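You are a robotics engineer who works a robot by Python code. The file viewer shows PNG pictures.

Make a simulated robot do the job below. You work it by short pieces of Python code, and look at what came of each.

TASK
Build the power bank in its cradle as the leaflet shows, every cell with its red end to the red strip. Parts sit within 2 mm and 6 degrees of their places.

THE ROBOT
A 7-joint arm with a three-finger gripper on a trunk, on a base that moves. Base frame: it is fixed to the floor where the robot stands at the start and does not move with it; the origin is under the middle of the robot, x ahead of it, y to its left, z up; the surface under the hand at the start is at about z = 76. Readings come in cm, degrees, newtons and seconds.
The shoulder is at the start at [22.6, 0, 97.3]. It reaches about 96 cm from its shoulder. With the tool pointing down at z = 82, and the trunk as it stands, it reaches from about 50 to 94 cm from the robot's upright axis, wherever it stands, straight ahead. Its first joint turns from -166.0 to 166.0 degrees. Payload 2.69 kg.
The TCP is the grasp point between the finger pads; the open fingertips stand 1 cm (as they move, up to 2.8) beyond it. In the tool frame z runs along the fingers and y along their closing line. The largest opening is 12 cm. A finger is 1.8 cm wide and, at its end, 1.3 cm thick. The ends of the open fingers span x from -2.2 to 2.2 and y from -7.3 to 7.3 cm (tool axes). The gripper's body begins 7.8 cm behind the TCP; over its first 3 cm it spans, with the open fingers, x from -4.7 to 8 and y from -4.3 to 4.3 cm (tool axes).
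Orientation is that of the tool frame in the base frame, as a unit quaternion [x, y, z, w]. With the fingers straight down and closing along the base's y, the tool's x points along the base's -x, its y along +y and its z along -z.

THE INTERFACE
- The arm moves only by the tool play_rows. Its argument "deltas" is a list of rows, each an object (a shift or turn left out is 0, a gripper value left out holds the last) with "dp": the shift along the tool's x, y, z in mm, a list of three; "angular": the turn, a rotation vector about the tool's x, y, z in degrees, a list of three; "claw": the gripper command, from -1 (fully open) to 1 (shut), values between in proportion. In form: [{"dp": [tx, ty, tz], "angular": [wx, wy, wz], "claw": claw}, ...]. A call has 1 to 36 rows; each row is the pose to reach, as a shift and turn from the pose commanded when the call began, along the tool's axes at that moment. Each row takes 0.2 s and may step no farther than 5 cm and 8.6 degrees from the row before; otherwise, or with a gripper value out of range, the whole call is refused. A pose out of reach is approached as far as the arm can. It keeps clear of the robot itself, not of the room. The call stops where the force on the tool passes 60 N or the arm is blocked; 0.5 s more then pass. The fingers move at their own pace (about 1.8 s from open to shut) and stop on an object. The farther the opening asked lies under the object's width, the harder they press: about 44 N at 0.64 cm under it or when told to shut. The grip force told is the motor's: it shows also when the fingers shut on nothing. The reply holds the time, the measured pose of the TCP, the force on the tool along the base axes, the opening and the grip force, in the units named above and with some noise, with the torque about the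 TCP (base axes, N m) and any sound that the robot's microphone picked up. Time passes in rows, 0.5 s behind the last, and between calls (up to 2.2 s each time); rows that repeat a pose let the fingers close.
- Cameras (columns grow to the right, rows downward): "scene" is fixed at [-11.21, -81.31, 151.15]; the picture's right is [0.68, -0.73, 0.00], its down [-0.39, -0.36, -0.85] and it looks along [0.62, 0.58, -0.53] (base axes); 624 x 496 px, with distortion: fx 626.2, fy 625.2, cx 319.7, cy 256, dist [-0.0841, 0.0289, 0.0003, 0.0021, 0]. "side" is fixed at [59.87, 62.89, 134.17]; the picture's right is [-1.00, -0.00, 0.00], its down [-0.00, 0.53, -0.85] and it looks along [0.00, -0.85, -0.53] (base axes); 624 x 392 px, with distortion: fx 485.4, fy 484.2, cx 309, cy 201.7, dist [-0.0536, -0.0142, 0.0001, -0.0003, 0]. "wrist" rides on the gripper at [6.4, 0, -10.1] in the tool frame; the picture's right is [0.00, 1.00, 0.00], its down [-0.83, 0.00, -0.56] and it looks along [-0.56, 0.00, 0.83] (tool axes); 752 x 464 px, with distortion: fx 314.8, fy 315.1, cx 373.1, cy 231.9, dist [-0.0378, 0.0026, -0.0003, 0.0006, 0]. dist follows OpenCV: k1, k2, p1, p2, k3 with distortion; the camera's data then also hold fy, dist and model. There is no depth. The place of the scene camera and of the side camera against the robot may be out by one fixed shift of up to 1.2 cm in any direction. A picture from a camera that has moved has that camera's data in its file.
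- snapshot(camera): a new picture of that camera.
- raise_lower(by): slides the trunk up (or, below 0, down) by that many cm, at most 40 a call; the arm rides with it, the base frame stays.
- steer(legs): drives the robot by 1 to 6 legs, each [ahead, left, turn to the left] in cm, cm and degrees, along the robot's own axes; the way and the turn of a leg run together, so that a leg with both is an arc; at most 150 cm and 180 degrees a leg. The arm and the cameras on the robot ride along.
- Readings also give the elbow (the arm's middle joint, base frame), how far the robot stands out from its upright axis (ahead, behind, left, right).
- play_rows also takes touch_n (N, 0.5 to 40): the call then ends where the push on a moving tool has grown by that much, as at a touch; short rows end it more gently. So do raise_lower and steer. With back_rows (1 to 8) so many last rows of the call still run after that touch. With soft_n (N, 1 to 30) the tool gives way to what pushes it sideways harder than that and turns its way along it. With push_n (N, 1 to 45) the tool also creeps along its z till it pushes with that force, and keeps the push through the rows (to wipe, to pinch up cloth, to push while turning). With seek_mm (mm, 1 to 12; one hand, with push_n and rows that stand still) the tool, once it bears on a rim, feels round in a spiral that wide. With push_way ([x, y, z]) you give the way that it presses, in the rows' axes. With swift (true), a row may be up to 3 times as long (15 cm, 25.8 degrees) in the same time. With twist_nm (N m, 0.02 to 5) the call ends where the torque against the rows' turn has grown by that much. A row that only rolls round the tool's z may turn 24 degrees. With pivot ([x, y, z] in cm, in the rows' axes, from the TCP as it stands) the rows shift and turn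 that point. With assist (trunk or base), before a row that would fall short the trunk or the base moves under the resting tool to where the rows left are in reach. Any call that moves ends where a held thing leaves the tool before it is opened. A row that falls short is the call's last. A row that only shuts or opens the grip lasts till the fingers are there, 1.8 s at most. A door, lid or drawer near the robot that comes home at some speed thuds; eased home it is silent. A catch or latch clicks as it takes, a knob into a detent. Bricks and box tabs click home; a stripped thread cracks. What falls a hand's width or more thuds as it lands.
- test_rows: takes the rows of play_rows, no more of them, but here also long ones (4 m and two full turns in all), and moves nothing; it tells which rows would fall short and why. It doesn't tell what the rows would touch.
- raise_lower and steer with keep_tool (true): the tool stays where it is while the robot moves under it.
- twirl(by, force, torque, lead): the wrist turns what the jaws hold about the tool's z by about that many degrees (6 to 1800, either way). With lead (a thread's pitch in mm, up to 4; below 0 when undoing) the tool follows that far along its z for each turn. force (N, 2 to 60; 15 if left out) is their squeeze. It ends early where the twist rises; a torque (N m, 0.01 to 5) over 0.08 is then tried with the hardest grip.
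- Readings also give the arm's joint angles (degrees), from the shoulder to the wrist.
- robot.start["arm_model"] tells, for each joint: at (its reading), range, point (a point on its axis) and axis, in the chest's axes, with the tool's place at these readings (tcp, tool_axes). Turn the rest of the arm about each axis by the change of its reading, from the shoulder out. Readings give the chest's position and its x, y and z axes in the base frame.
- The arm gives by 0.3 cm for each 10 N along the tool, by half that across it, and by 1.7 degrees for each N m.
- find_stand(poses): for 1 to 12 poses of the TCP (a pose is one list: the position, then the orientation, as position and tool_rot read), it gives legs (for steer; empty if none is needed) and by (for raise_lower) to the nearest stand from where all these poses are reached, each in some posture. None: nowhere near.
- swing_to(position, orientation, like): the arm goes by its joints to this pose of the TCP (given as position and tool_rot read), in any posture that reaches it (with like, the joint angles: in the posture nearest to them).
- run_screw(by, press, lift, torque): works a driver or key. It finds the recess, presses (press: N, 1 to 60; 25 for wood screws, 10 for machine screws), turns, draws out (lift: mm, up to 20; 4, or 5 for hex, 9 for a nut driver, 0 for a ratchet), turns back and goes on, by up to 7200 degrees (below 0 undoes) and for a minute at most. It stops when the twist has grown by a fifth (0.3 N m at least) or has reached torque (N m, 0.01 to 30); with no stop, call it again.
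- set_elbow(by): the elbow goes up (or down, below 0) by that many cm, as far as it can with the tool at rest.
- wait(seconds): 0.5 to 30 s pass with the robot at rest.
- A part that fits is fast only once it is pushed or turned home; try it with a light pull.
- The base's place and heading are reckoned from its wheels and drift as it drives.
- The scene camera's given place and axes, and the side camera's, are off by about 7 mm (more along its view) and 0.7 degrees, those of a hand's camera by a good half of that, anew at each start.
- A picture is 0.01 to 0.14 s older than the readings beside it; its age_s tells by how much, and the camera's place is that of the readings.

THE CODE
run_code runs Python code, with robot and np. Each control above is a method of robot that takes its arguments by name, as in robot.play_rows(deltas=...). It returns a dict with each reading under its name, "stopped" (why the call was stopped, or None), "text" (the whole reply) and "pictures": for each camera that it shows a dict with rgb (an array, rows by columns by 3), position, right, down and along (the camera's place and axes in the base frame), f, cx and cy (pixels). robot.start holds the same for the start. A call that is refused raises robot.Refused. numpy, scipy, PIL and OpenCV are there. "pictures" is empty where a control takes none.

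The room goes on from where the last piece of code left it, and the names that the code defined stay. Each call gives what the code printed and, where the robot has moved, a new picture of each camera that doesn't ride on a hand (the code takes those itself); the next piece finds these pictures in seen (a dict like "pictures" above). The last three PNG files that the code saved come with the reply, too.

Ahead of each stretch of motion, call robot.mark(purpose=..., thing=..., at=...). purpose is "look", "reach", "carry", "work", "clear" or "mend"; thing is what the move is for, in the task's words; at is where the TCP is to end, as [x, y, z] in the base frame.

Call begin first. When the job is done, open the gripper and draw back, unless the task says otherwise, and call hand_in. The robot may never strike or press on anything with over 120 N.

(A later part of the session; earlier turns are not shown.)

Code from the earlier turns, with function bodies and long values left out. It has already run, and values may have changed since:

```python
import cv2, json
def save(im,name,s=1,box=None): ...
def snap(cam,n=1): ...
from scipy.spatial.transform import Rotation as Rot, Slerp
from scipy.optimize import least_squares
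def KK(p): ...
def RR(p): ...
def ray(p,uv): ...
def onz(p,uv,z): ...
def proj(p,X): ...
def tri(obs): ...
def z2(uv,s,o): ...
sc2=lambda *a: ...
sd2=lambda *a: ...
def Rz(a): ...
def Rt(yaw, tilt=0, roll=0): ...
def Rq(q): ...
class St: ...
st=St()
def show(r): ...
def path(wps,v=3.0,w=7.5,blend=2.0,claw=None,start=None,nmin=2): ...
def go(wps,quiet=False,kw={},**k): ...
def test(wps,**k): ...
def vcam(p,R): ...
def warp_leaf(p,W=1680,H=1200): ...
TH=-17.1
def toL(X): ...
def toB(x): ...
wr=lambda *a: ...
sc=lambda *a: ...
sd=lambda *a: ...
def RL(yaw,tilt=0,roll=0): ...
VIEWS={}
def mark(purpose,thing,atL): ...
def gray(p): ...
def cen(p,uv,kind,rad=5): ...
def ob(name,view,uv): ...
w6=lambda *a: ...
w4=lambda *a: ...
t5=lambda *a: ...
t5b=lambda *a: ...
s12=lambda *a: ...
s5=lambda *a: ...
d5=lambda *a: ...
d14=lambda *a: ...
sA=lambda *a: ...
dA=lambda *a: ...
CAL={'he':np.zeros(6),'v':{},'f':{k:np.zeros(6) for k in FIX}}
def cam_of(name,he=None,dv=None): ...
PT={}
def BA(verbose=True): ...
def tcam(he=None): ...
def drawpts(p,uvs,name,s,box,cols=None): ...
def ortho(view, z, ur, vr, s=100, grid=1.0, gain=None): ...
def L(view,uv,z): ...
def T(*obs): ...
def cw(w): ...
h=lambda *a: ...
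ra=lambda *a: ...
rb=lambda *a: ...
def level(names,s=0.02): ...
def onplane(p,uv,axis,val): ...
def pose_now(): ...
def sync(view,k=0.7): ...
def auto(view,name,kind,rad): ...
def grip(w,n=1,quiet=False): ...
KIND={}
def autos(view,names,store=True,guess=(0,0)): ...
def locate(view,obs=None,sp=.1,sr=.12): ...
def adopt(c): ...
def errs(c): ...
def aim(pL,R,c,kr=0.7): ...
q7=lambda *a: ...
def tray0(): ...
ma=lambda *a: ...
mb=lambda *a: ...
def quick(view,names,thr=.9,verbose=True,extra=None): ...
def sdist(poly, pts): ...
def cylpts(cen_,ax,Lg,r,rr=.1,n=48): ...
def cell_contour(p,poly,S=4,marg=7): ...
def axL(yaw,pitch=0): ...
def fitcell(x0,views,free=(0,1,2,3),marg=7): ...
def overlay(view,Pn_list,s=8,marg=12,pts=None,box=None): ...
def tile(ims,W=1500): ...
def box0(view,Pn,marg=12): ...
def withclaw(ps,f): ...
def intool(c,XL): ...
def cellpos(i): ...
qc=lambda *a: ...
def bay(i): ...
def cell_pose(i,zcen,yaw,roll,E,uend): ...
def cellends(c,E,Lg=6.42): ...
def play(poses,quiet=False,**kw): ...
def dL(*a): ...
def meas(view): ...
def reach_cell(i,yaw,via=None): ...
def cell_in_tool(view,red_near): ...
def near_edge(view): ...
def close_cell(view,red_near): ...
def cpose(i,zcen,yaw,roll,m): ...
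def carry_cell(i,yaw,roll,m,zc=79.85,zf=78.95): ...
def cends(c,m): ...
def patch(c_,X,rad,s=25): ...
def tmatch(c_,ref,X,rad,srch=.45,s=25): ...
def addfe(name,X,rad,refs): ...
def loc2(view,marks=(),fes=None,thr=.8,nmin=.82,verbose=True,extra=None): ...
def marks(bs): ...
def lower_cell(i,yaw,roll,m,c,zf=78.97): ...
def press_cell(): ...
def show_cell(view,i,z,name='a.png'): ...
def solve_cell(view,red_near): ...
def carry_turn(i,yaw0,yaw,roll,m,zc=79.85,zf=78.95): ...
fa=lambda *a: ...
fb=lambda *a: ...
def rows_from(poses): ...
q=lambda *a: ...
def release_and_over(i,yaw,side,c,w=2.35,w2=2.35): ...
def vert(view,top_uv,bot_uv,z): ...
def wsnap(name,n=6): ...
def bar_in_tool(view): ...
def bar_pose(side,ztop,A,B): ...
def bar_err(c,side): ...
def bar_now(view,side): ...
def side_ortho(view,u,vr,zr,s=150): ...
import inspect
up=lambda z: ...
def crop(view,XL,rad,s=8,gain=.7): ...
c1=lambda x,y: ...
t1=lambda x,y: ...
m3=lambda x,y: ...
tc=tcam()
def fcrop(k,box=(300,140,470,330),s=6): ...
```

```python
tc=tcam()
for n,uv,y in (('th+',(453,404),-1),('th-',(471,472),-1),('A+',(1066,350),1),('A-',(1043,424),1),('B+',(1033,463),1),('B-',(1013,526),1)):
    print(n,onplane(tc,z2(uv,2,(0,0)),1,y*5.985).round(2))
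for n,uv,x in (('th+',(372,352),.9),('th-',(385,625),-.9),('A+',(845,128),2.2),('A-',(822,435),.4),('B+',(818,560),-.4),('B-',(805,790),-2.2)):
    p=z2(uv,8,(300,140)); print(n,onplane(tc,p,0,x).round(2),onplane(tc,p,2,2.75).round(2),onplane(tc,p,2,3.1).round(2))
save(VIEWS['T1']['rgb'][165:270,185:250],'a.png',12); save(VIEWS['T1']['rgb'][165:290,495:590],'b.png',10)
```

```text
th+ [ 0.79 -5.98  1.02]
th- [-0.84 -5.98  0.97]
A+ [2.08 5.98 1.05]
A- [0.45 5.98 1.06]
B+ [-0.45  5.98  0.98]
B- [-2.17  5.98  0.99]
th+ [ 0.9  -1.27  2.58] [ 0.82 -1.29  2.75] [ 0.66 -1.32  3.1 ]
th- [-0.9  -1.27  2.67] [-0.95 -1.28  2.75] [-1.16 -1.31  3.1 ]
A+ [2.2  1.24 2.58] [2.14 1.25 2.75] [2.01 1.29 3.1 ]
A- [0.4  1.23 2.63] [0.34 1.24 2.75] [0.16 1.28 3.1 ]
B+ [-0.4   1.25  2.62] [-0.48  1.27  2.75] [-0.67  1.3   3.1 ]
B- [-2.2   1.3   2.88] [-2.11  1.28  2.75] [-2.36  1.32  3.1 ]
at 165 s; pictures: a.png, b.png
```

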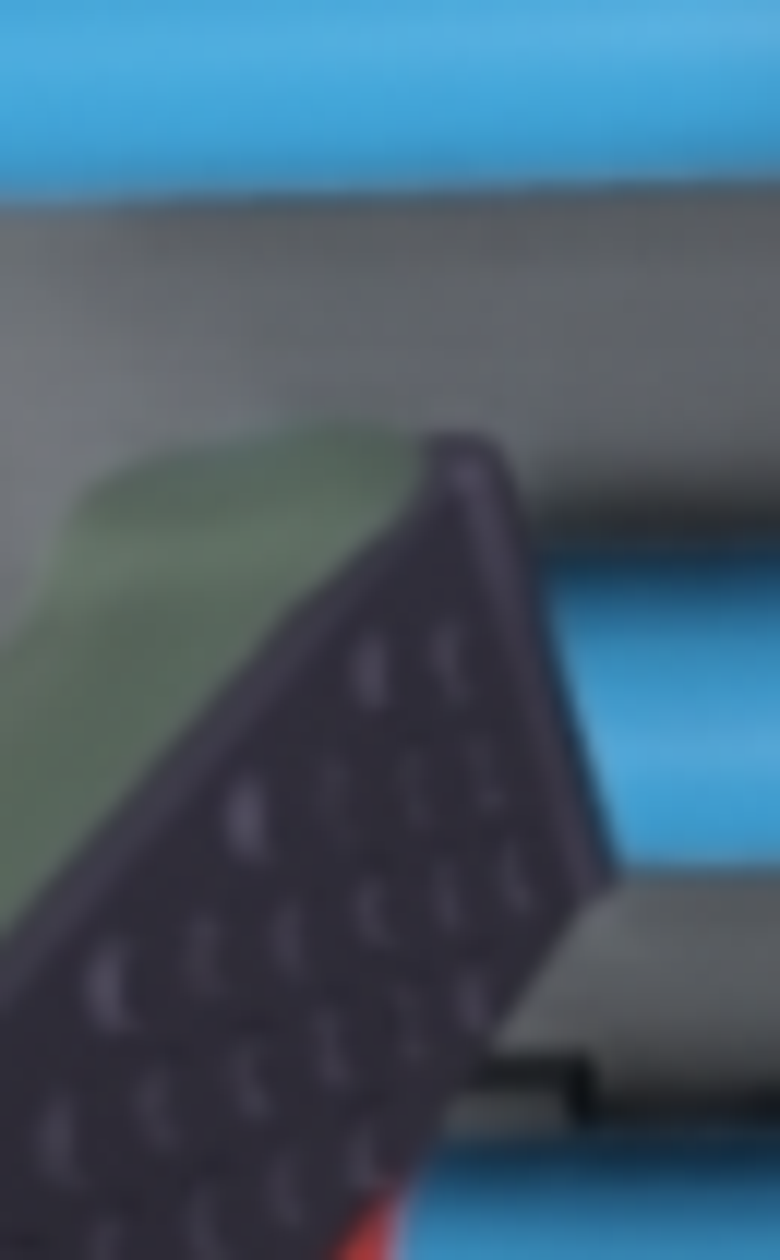

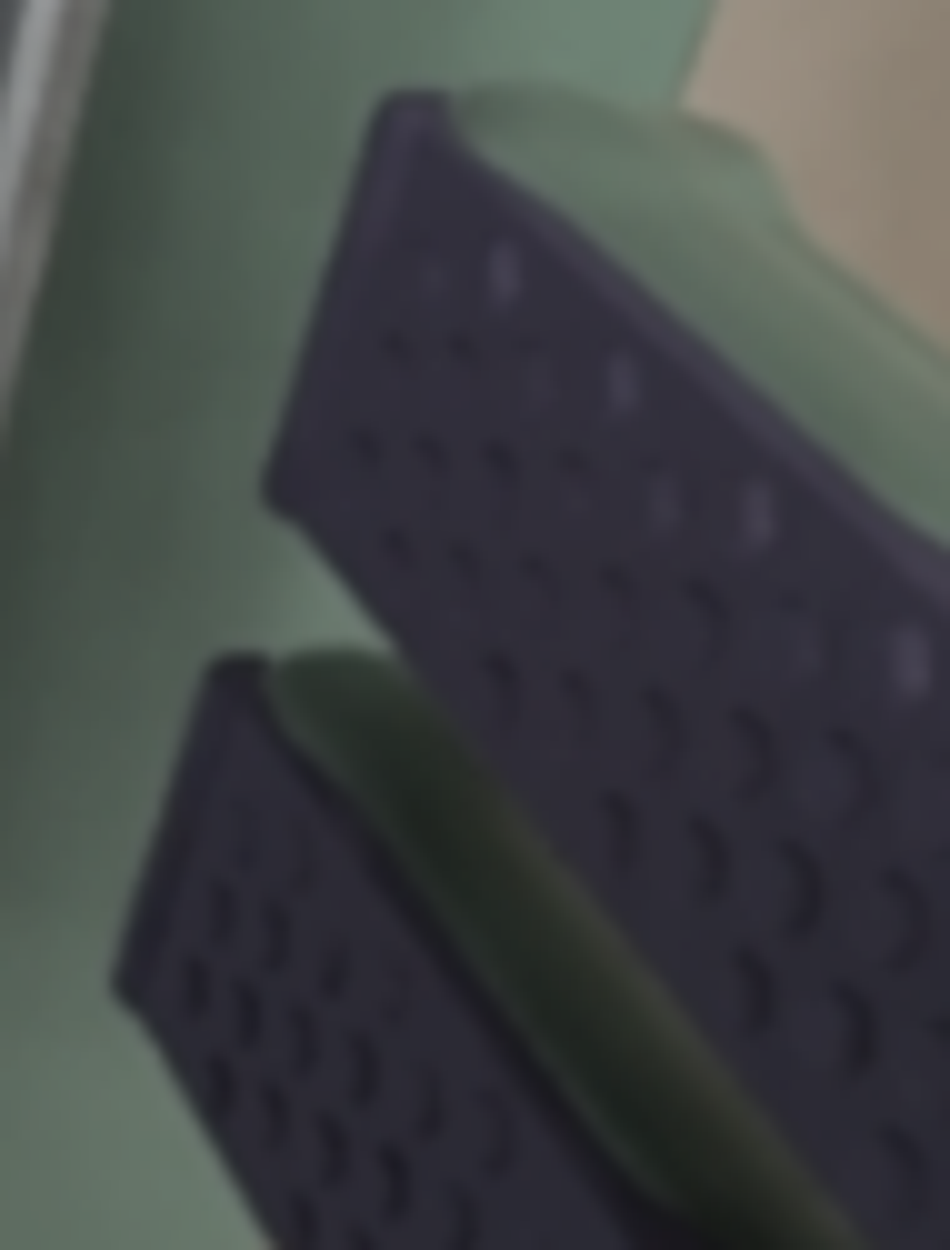

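```python
Rp=RL(92.1); tubeL=np.array([12.385,-4.23,77.81])
off=Rp@np.array([-.02,.109,0])
Pt=toB([tubeL[0],tubeL[1],81.35])-off
mark('reach','circuit board',toL(Pt)-[0,0,1.0])
pl=toL(st.p)
ps=path([(toB([pl[0]+1.5,pl[1]-.7,83.5]),st.R),(Pt+dL(-2.5,1,1.6),Rp),(Pt,Rp)],v=3,blend=1.5,claw=cw(1.55))
r=play(ps)
wsnap('P1'); c=loc2('P1',['gDisp','gUsb','gFuse','gLed'])
save(VIEWS['P1']['rgb'],'w.png',2)
```

```text
t 166.9 pL [12.57 -4.1  81.36] cmd [12.49 -4.25 81.35] F [ 0.3 -0.4 -0.3] T [ 0.03 -0.04  0.01] w 1.51 gf 0.1 j [-19.4, 101.6, 87.8, 102.5, 78.3, 89.8, 21.8]
loc P1 rimNL2 gUsb gLed | d [0.05 0.16 0.05] max 0.3 rel [13.125 -6.186 81.35 ] err [ 0.06  0.01 -0.  ] rot [ 0.26 -0.03  0.16]
at 167 s; pictures: scene, side, w.png
```

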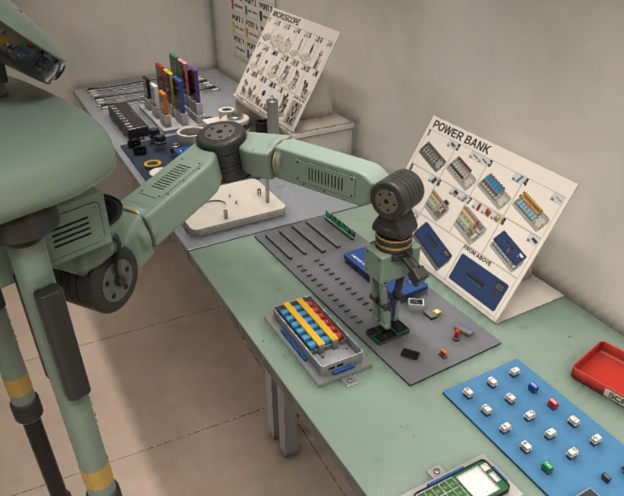

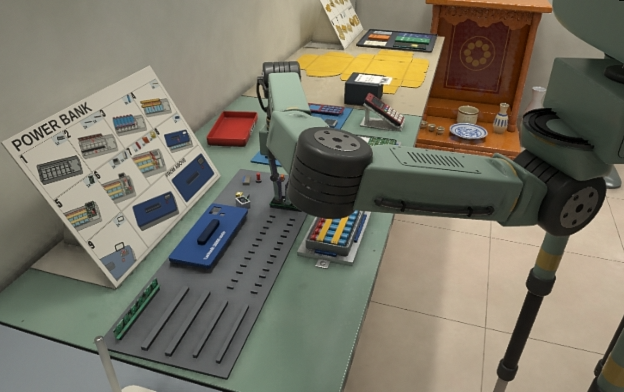

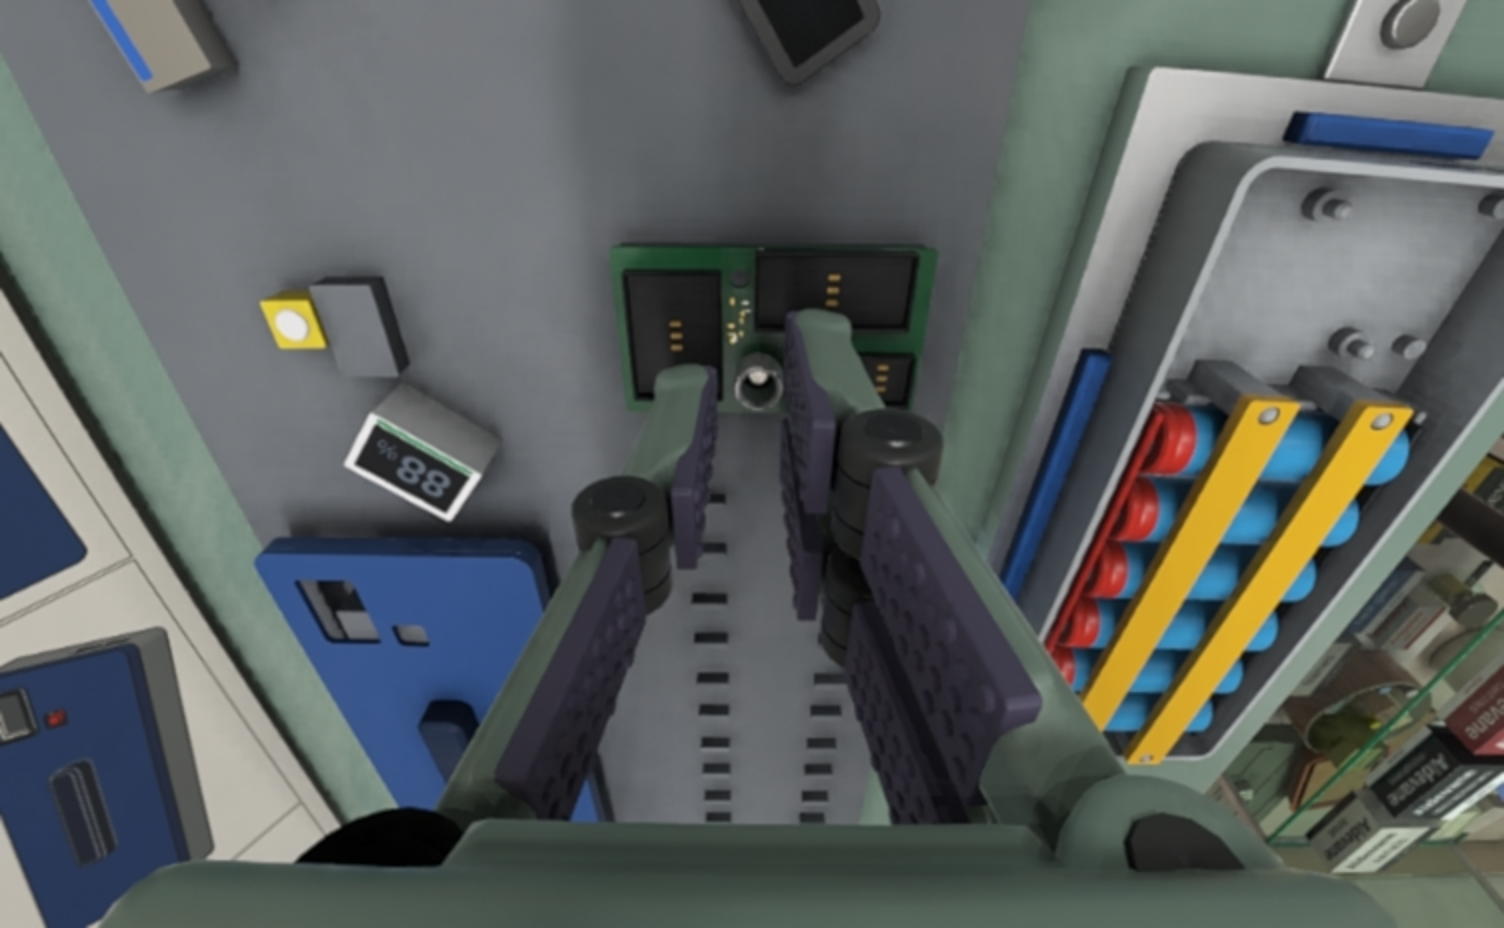

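```python
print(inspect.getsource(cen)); print(KIND); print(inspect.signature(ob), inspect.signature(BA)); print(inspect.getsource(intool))
save(crop('P1',[11.9,-5.2,77.1],(90,52),8,.6),'a.png')
save(crop('P1',[0,-7.2,77.5],(90,100),7,.8),'b.png')
save(crop('P1',[21.5,-3,77.3],(75,75),9,.8),'w.png')
```

```text
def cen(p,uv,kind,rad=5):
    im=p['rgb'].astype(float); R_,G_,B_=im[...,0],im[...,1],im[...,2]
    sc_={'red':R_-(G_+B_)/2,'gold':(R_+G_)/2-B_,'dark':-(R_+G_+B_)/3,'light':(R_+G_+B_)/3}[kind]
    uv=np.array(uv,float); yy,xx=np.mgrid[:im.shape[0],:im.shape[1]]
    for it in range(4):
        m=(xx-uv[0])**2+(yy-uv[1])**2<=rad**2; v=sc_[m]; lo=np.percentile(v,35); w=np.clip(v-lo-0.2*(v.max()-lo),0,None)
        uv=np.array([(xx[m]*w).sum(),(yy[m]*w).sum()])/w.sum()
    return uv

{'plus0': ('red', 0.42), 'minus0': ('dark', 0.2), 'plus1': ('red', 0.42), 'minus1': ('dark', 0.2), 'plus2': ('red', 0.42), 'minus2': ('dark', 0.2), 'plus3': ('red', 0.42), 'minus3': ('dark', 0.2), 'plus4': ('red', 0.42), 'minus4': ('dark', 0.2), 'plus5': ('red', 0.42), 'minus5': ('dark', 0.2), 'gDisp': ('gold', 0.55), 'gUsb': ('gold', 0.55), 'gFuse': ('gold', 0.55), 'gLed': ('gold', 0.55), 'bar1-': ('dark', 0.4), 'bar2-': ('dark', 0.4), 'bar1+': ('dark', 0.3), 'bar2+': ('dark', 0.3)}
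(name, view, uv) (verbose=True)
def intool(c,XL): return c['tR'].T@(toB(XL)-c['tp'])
at 167 s; pictures: a.png, b.png, w.png
```

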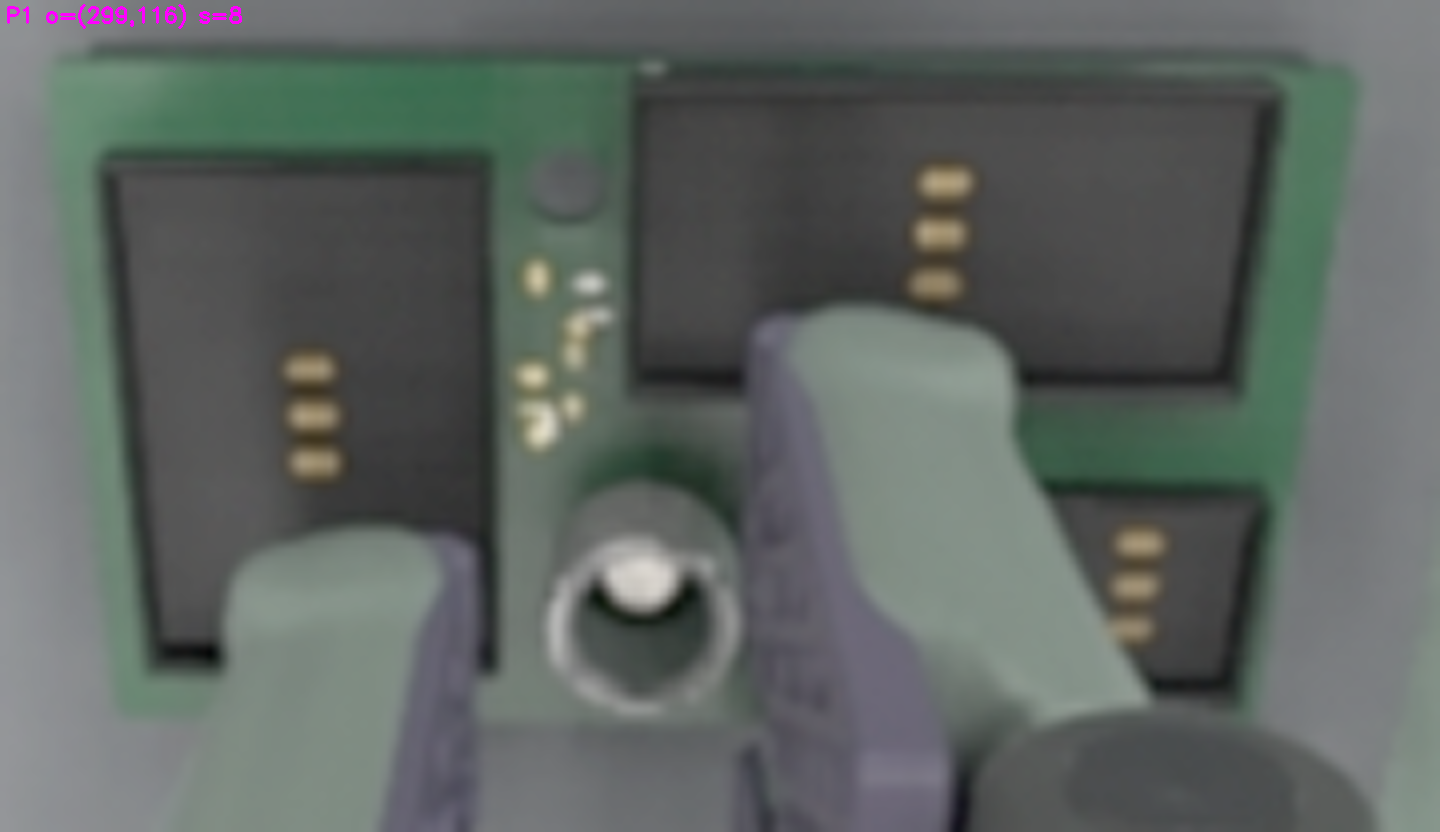

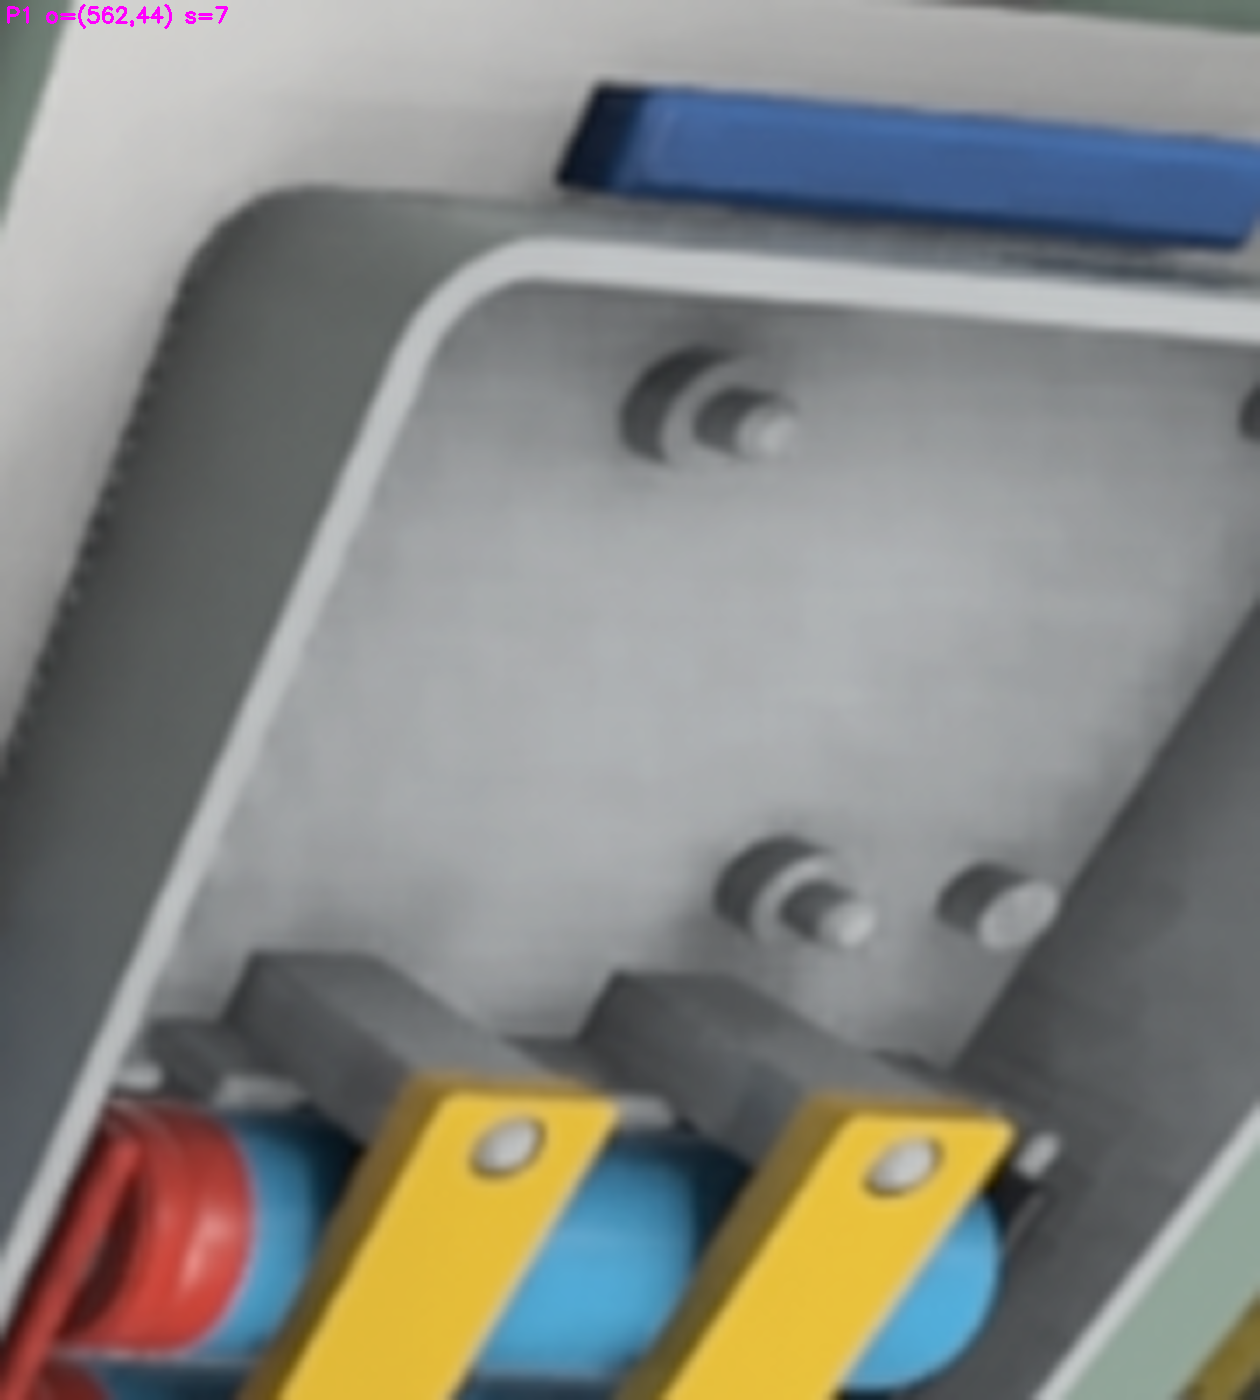

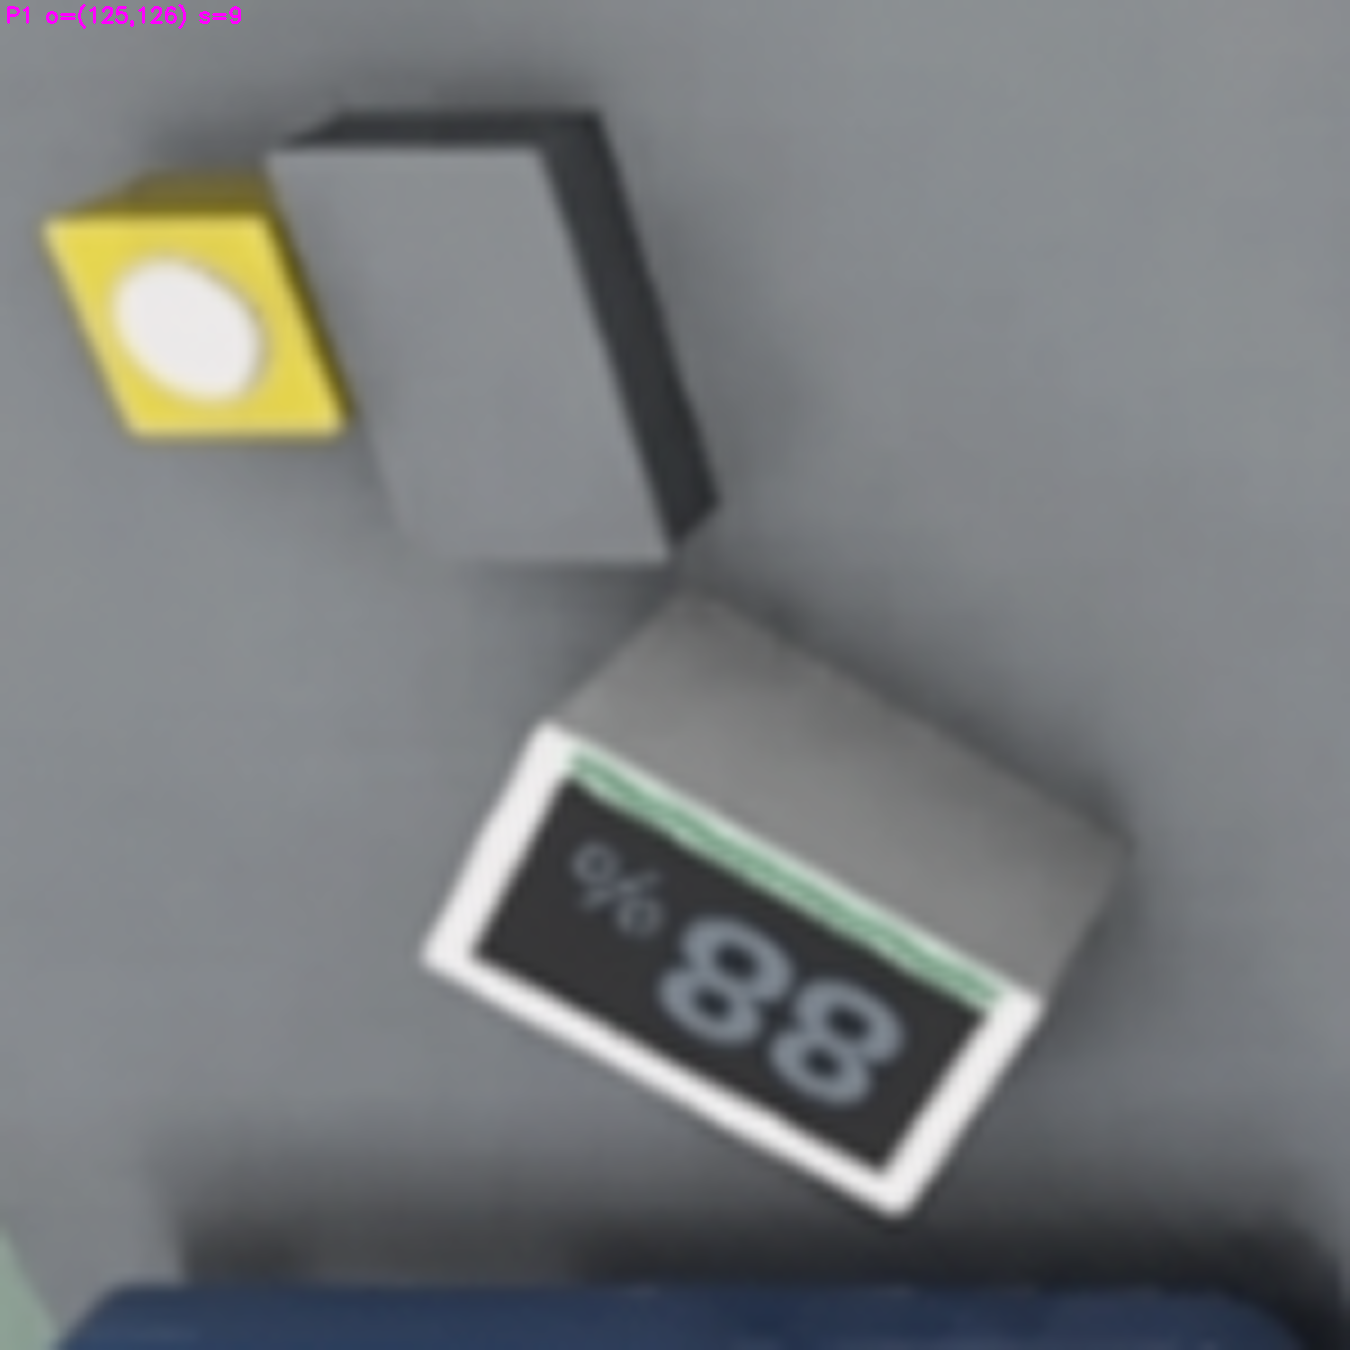

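```python
pa=lambda x,y:z2((x,y),8,(299,116)); pb=lambda x,y:z2((x,y),7,(562,44))
V=VIEWS['P1']
ex={'pinPCB2':pb(768,427),'pinPCB':pb(847,922),'pinFR':pb(508,1145),'pinNR':pb(903,1165),'bossN':pb(1018,912),
    'gDisp':cen(V,pa(313,415),'gold',2.8),'gUsb':cen(V,pa(940,233),'gold',2.8),'gLed':cen(V,pa(1136,586),'gold',2.6),'tube':pa(643,626),'bolt-':z2((1411,21),2,(0,0))}
c=loc2('P1',[],['spot'],extra=ex,thr=1.2)
for k,uv in ex.items(): print(k,(proj(c,PT[k])-uv).round(2),end='; ')
print()
p1=lambda x,y:('P1',pa(x,y))
obs=dict(nearR=(c1(101,92),p1(1362,64)),farR=(c1(490,1218),p1(45,58)),farL=(t1(257,830),p1(117,716)),nearL=(c1(912,86),t1(1440,757)),
 h2=(c1(470,835),t1(497,110),p1(566,186)),h1=(c1(903,468),t1(1083,708)),tube=(c1(800,852),t1(648,612),p1(643,626)),
 dispNR=(c1(435,932),t1(375,85),p1(493,167)),dispFR=(c1(533,1215),t1(-5,118),p1(97,165)),dispFL=(t1(235,747),p1(145,675)),
 usbNL=(c1(455,207),t1(1237,318),p1(1243,402)),usbFL=(c1(620,820),t1(590,352),p1(627,400)),usbNR=(c1(100,210),p1(1287,80)),usbFR=(c1(318,822),p1(630,75)),
 ledNR=(c1(558,155),t1(1325,450),p1(1272,495)))
for n,o in obs.items(): print(n,T(*o))
print('tube in tool',intool(c,toL(PT['tube'])),onplane(tcam(),pa(643,626),2,81.35-77.8))
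```

```text
loc P1 pinPCB pinFR pinNR bossN gDisp gUsb gLed tube bolt- | d [0.03 0.11 0.02] max 0.5 rel [13.125 -6.237 81.315] err [ 0.06 -0.04 -0.03] rot [ 0.31 -0.01  0.13]
pinPCB2 [1.97 2.47]; pinPCB [0.4  0.11]; pinFR [-0.01 -0.25]; pinNR [ 0.09 -0.04]; bossN [-0.03 -0.11]; gDisp [0.21 0.08]; gUsb [0.18 0.24]; gLed [-0.09  0.26]; tube [-0.52 -0.31]; bolt- [-0.24  0.12]; 
nearR (array([ 8.5 , -7.5 , 76.92]), np.float64(0.2))
farR (array([15.89, -7.18, 77.03]), np.float64(0.3))
farL (array([15.71, -2.98, 77.01]), np.float64(0.1))
nearL (array([ 8.34, -3.3 , 76.9 ]), np.float64(0.6))
h2 (array([12.92, -6.6 , 76.97]), np.float64(0.3))
h1 (array([10.38, -3.59, 77.01]), np.float64(0.4))
tube (array([12.36, -4.22, 77.82]), np.float64(0.1))
dispNR (array([13.35, -6.76, 77.32]), np.float64(1.0))
dispFR (array([15.56, -6.67, 77.31]), np.float64(1.3))
dispFL (array([15.45, -3.48, 77.31]), np.float64(0.2))
usbNL (array([ 8.91, -5.59, 77.3 ]), np.float64(0.5))
usbFL (array([12.53, -5.46, 77.36]), np.float64(0.6))
usbNR (array([ 9.  , -7.48, 77.26]), np.float64(0.3))
usbFR (array([12.63, -7.31, 77.29]), np.float64(0.5))
ledNR (array([ 8.6 , -4.98, 77.27]), np.float64(1.1))
tube in tool [-0.047  0.171  3.526] [-0.076  0.197  3.55 ]
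at 167 s; pictures: none, as the robot has not moved
```

```python
def ocrop(view,XL,half=.7,s=240,gain=.9):
    return ortho(view,XL[2],(XL[0]-half,XL[0]+half),(XL[1]-half,XL[1]+half),s=s,grid=0,gain=gain)
rows=[]
for X in ([.17,-8.95,77.2],[-2.22,-5.92,77.2]):
    row=[]
    for k in ('P1','M3','C7','F4','I6','C3'):
        im=ocrop(k,X,.7,180).copy(); im=cv2.normalize(im,None,0,255,cv2.NORM_MINMAX); h_=im.shape[0]//2
        cv2.drawMarker(im,(h_,h_),(255,0,0),cv2.MARKER_CROSS,9,1); cv2.circle(im,(h_,h_),int(.32*180),(255,255,0),1); cv2.putText(im,k,(3,15),0,.5,(255,0,255),1); row.append(im)
    rows.append(np.hstack(row))
    row=[]
    for k in ('P1','M3','C7','F4','I6','C3'):
        im=ocrop(k,[X[0],X[1],77.6],.7,180).copy(); im=cv2.normalize(im,None,0,255,cv2.NORM_MINMAX); h_=im.shape[0]//2
        cv2.drawMarker(im,(h_,h_),(255,0,0),cv2.MARKER_CROSS,9,1); cv2.circle(im,(h_,h_),int(.17*180),(255,255,0),1); cv2.putText(im,k+' top',(3,15),0,.5,(255,0,255),1); row.append(im)
    rows.append(np.hstack(row))
save(np.vstack(rows),'a.png')
```

```text
Traceback (most recent call last):
  File "code111", line 15, in <module>
    save(np.vstack(rows),'a.png')
         ~~~~~~~~~^^^^^^
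ValueError: all the input array dimensions except for the concatenation axis must match exactly, but along dimension 1, the array at index 0 has size 1506 and the array at index 2 has size 1512
at 167 s; pictures: none, as the robot has not moved
```

```python
save(np.vstack([r_[:251,:1506] for r_ in rows]),'a.png')
```

```text
at 167 s; pictures: a.png
```

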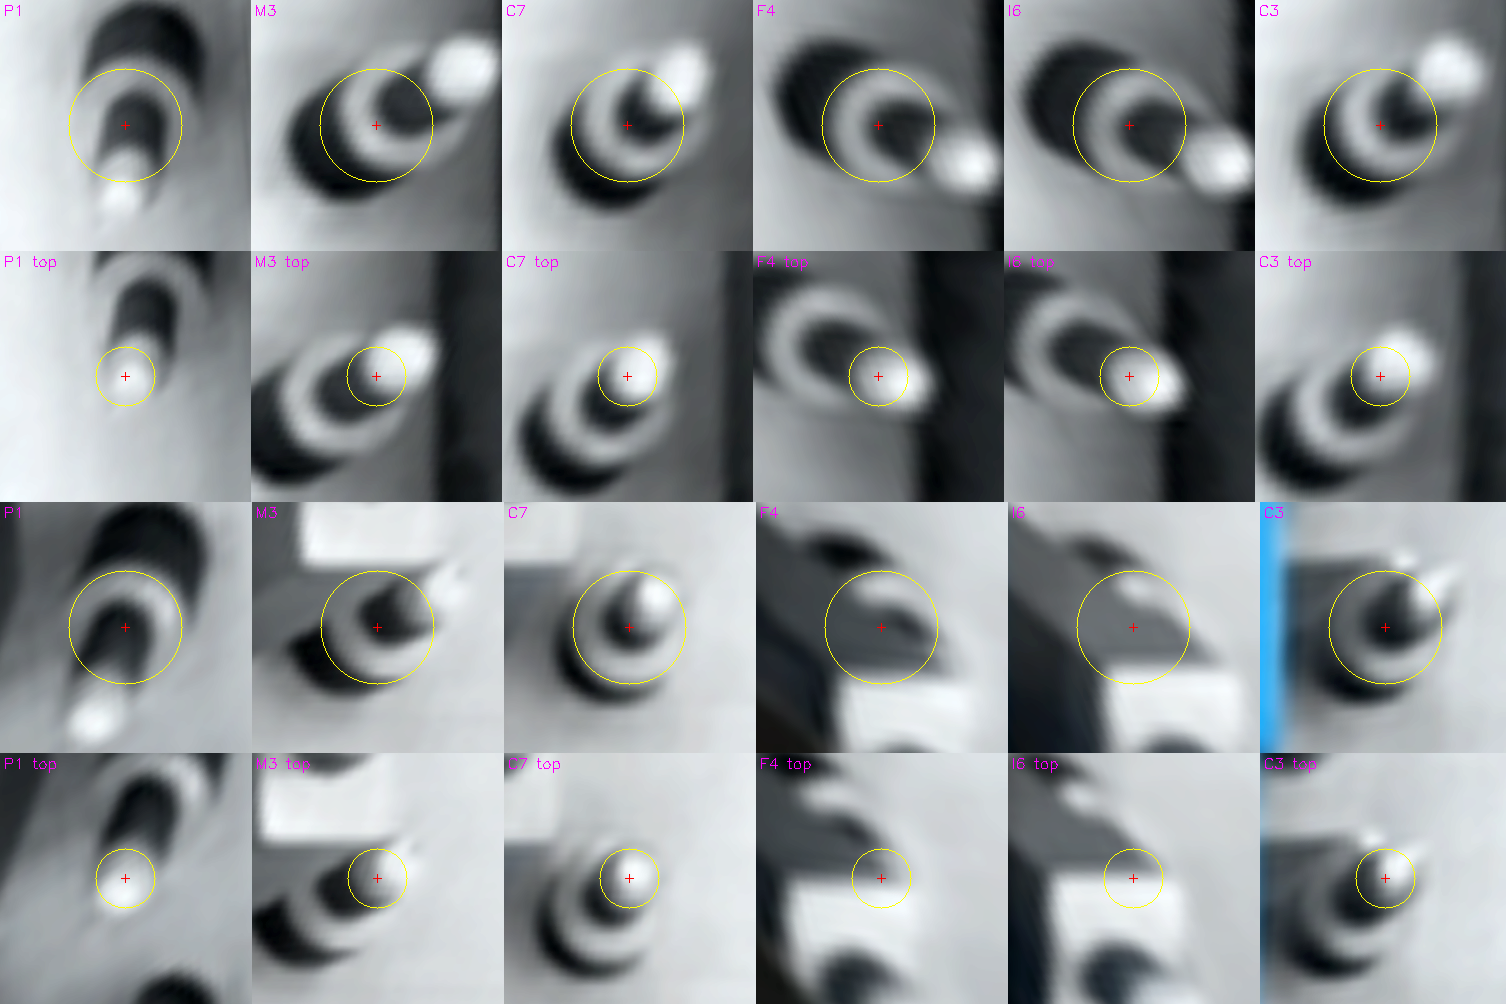

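```python
PT['pinPCB2']=toB([.22,-9.02,77.62]); PT['pinPCB']=toB([-2.21,-5.93,77.62])
BC=np.array([12.11,-5.23,76.97]); BY=2.3
def toBoard(XL): return Rz(-BY)@(np.array(XL,float)-BC)
print(Rz(90).round(2))
BM={k:toBoard(toL(PT[k])) for k in('gDisp','gUsb','gFuse','gLed')}
BM.update(tube=toBoard([12.37,-4.225,77.81]),h1=toBoard([10.38,-3.59,76.97]),h2=toBoard([12.92,-6.6,76.97]))
for k in BM: print(k,BM[k].round(3))
P=st.p+dL(-.075,.04,0); P[2]=80.42
mark('reach','circuit board',toL(P))
r=play(path([(np.r_[P[:2],81.0],st.R),(P,st.R)],v=.35,blend=.1),touch_n=3)
wsnap('P2'); c=loc2('P2',['gDisp','gUsb','gLed'],['spot'],extra={})
print('tube in tool',intool(c,[12.37,-4.225,77.81]))
save(crop('P2',[11.9,-5.2,77.1],(90,60),8,.6),'a.png')
```

```text
[[ 0. -1.  0.]
 [ 1.  0.  0.]
 [ 0.  0.  1.]]
gDisp [2.289 0.002 0.067]
gUsb [-1.4   -1.148  0.055]
gFuse [-1.002  0.702  0.053]
gLed [-2.807  1.1    0.054]
tube [0.3   0.994 0.84 ]
h1 [-1.663  1.708  0.   ]
h2 [ 0.754 -1.401  0.   ]
t 168.3 pL [12.45 -4.06 80.53] cmd [12.42 -4.21 80.42] F [-0.2  0.9  0.4] T [0.01 0.01 0.  ] w 1.51 gf 0.0 j [-19.7, 101.0, 88.6, 103.2, 79.2, 89.0, 21.5]
loc P2 gDisp gUsb gLed | d [ 0.05  0.05 -0.04] max 2.3 rel [13.012 -6.04  80.376] err [ 0.02  0.12 -0.04] rot [ 0.15 -0.22  0.06]
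tube in tool [0.139 0.087 2.566]
at 168 s; pictures: scene, side, a.png
```

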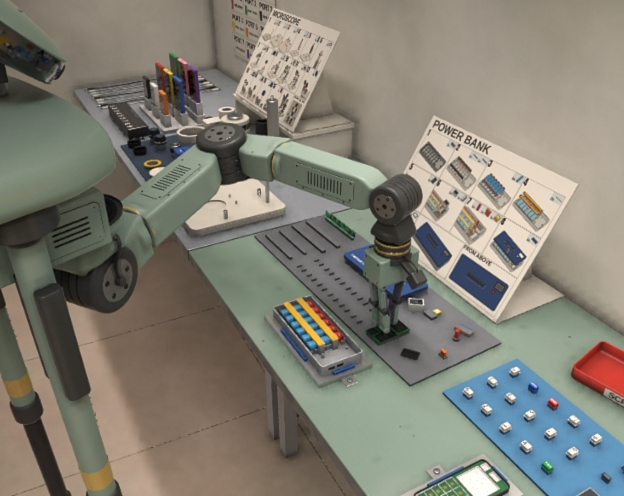

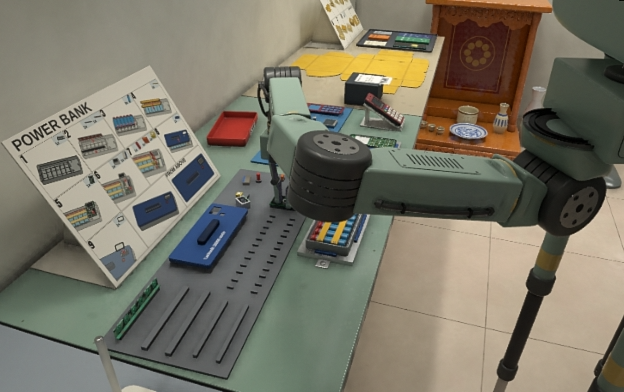

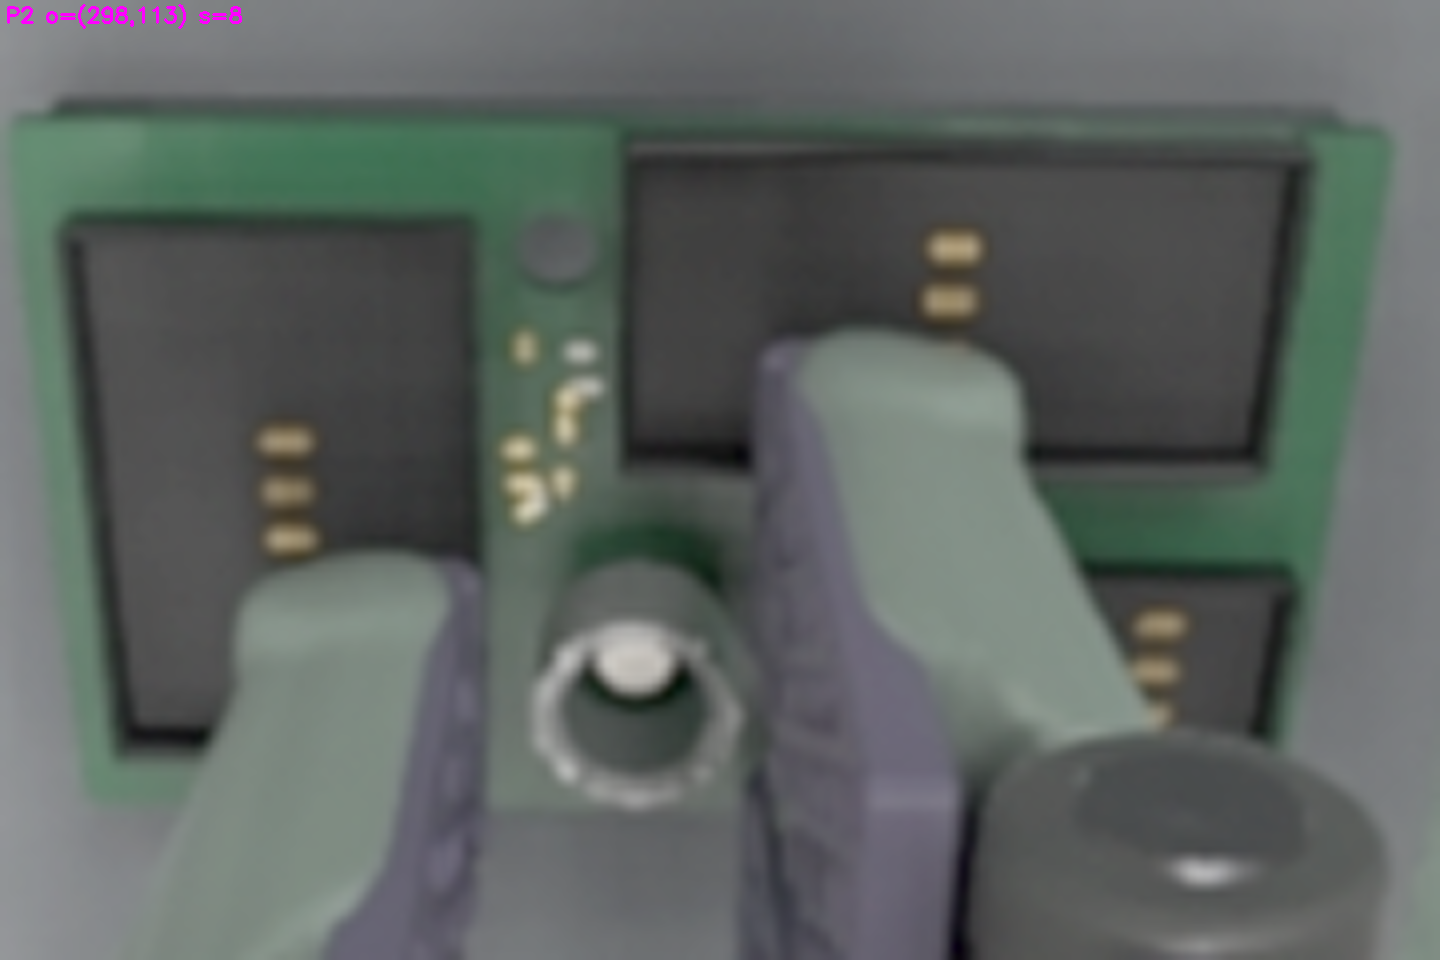

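```python
def padpts():
    return {f'{k}{j}':BM[k]+[0,.3*(j-1),0] for k in('gDisp','gUsb','gLed','gFuse') for j in range(3)}
def ringc(V,uv,cam,Xc,Rc,r=.5):
    # centre of the tube's bright top ring: search shift that maximises brightness on the projected ring
    g=V['rgb'].astype(np.float32).sum(2); th=np.linspace(0,2*np.pi,48,endpoint=False)
    ring=lambda rr: proj(cam,Xc+(np.c_[np.cos(th),np.sin(th),0*th]*rr)@Rc.T)-proj(cam,Xc)
    r0,r1,r2=ring(r),ring(r+.16),ring(r-.16); best=(-1e9,None)
    f=lambda p:cv2.remap(g,p[None,:,0].astype(np.float32),p[None,:,1].astype(np.float32),cv2.INTER_LINEAR)[0]
    for dx in np.arange(-3,3.01,.15):
        for dy in np.arange(-3,3.01,.15):
            q=uv+[dx,dy]; s=np.clip(f(q+r0)-(f(q+r1)+f(q+r2))/2,-60,120).mean()
            if s>best[0]: best=(s,q)
    return best[1]
def pcb_fit(view,t0,R0,use=('gDisp0','gDisp1','gDisp2','gUsb0','gUsb1','gLed0','gLed1'),tilt=1.0,tube=True,verbose=True,cam=None):
    """board pose in the tool frame (or in the frame of cam)"""
    V=VIEWS[view]; tc=tcam() if cam is None else cam; M=padpts(); im=V['rgb'].astype(np.float32); gold=np.clip((im[...,0]+im[...,1])/2-im[...,2],0,None)
    X=np.array([M[k] for k in use]); U=proj(tc,t0+X@R0.T); best=(-1,0)
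    gb=cv2.GaussianBlur(gold,(0,0),1)
    for dx in np.arange(-7,7.1,.5):
        for dy in np.arange(-7,7.1,.5):
            q=(U+[dx,dy]).astype(np.float32); s=np.sqrt(cv2.remap(gb,q[None,:,0].copy(),q[None,:,1].copy(),cv2.INTER_LINEAR)).sum()
            if s>best[0]: best=(s,np.array([dx,dy]))
    U=U+best[1]; g=im.sum(2); yy,xx=np.mgrid[:464,:752]; obs=[]
    for q in U:
        for it in range(4):
            m=((xx-q[0])/5)**2+((yy-q[1])/2.9)**2<=1; v=g[m]; lo=np.percentile(v,15); w=np.clip(v-lo-.25*(v.max()-lo),0,None); q=np.array([(xx[m]*w).sum(),(yy[m]*w).sum()])/w.sum()
        obs.append(q)
    obs=np.array(obs); pose=lambda p:(t0+p[:3],Rot.from_rotvec(p[3:],degrees=True).as_matrix()@R0)
    def fit(X,obs):
        return least_squares(lambda p:np.r_[((proj(tc,pose(p)[0]+X@pose(p)[1].T)-obs)/.2).ravel(),p[3:5]/tilt,p[2]/.3],np.zeros(6),loss='soft_l1',f_scale=2).x
    p=fit(X,obs); t,R=pose(p); names=list(use)
    if tube:
        Xc=t+R@BM['tube']; q=ringc(V,proj(tc,Xc),tc,Xc,R); X=np.vstack([X,BM['tube']]); obs=np.vstack([obs,q]); p=fit(X,obs); t,R=pose(p); names.append('tube')
    e=proj(tc,t+X@R.T)-obs; V['pobs']=dict(zip(names,obs))
    if verbose: print('pcb',view,'t',t.round(3),'drot',p[3:].round(2),'tube',(t+R@BM['tube']).round(3),'res',np.abs(e).max(1).round(1))
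    return t,R
RLm=Rz(TH)  # local->base
for k in ('P1','P2'):
    cc=cam_of(k); t0=intool(cc,BC); R0=cc['tR'].T@RLm@Rz(BY); t,R=pcb_fit(k,t0,R0,tilt=.2)
    for n,uv in dict(P1=dict(h2=pa(566,186),nR=pa(1362,64),fR=pa(45,58),fL=pa(117,716)),P2={n:z2(q,8,(298,113)) for n,q in dict(h2=(556,245),nR=(1394,130),fR=(8,117),fL=(87,802)).items()})[k].items():
        tc=tcam(); cb=dict(tc); cb['position']=R.T@(tc['position']-t)
        for a in('right','down','along'): cb[a]=R.T@tc[a]
        print('  ',n,onplane(cb,uv,2,0).round(3))
tP,RP=t,R
```

```text
pcb P1 t [0.97  0.477 4.298] drot [ 0.11  0.06 -0.08] tube [-0.03   0.181  3.464] res [0.1 0.1 0.2 0.1 0.2 0.1 0.1 1.3]
   h2 [ 0.758 -1.386  0.   ]
   nR [-3.692 -2.125  0.   ]
   fR [ 3.674 -2.096  0.   ]
   fL [3.681 2.11  0.   ]
pcb P2 t [1.03  0.378 3.368] drot [ 0.19 -0.03  0.26] tube [0.035 0.075 2.531] res [0.3 0.2 0.1 0.1 0.3 0.5 5.4 0.7]
   h2 [ 0.748 -1.418  0.   ]
   nR [-3.672 -2.108  0.   ]
   fR [ 3.643 -2.076  0.   ]
   fL [3.646 2.11  0.   ]
at 168 s; pictures: none, as the robot has not moved
```

```python
P=st.p+dL(.02,-.03,-.13)
mark('reach','circuit board',toL(P))
r=play([(P,st.R,cw(1.55)),(P,st.R,cw(1.55))])
r=play([(P,st.R,cw(.6))])
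wsnap('P3'); tP,RP=pcb_fit('P3',tP,RP,use=('gDisp0','gDisp1','gDisp2','gUsb0','gUsb1','gLed0'))
save(crop('P3',[11.9,-5.2,77.1],(90,60),8,.6),'a.png')
```

```text
t 168.8 pL [12.49 -4.16 80.42] cmd [12.44 -4.24 80.29] F [-0.4  0.3  1.8] T [-0.02  0.   -0.04] w 1.51 gf 0.3 j [-19.6, 101.0, 88.7, 103.0, 79.3, 89.0, 21.6]
t 169.6 pL [12.49 -4.18 80.42] cmd [12.44 -4.24 80.29] F [-0.3  0.3  2.3] T [ 0.01  0.01 -0.07] w 0.96 gf 19.2 j [-19.6, 101.0, 88.7, 103.0, 79.3, 88.9, 21.6]
   > mean force: [-0.17, 0.25, 0.39]
pcb P3 t [0.891 0.362 3.314] drot [-0.22  0.63 -0.24] tube [-0.114  0.061  2.488] res [0.1 0.1 0.1 0.1 0.1 0.1 1.2]
at 170 s; pictures: scene, side, a.png
```

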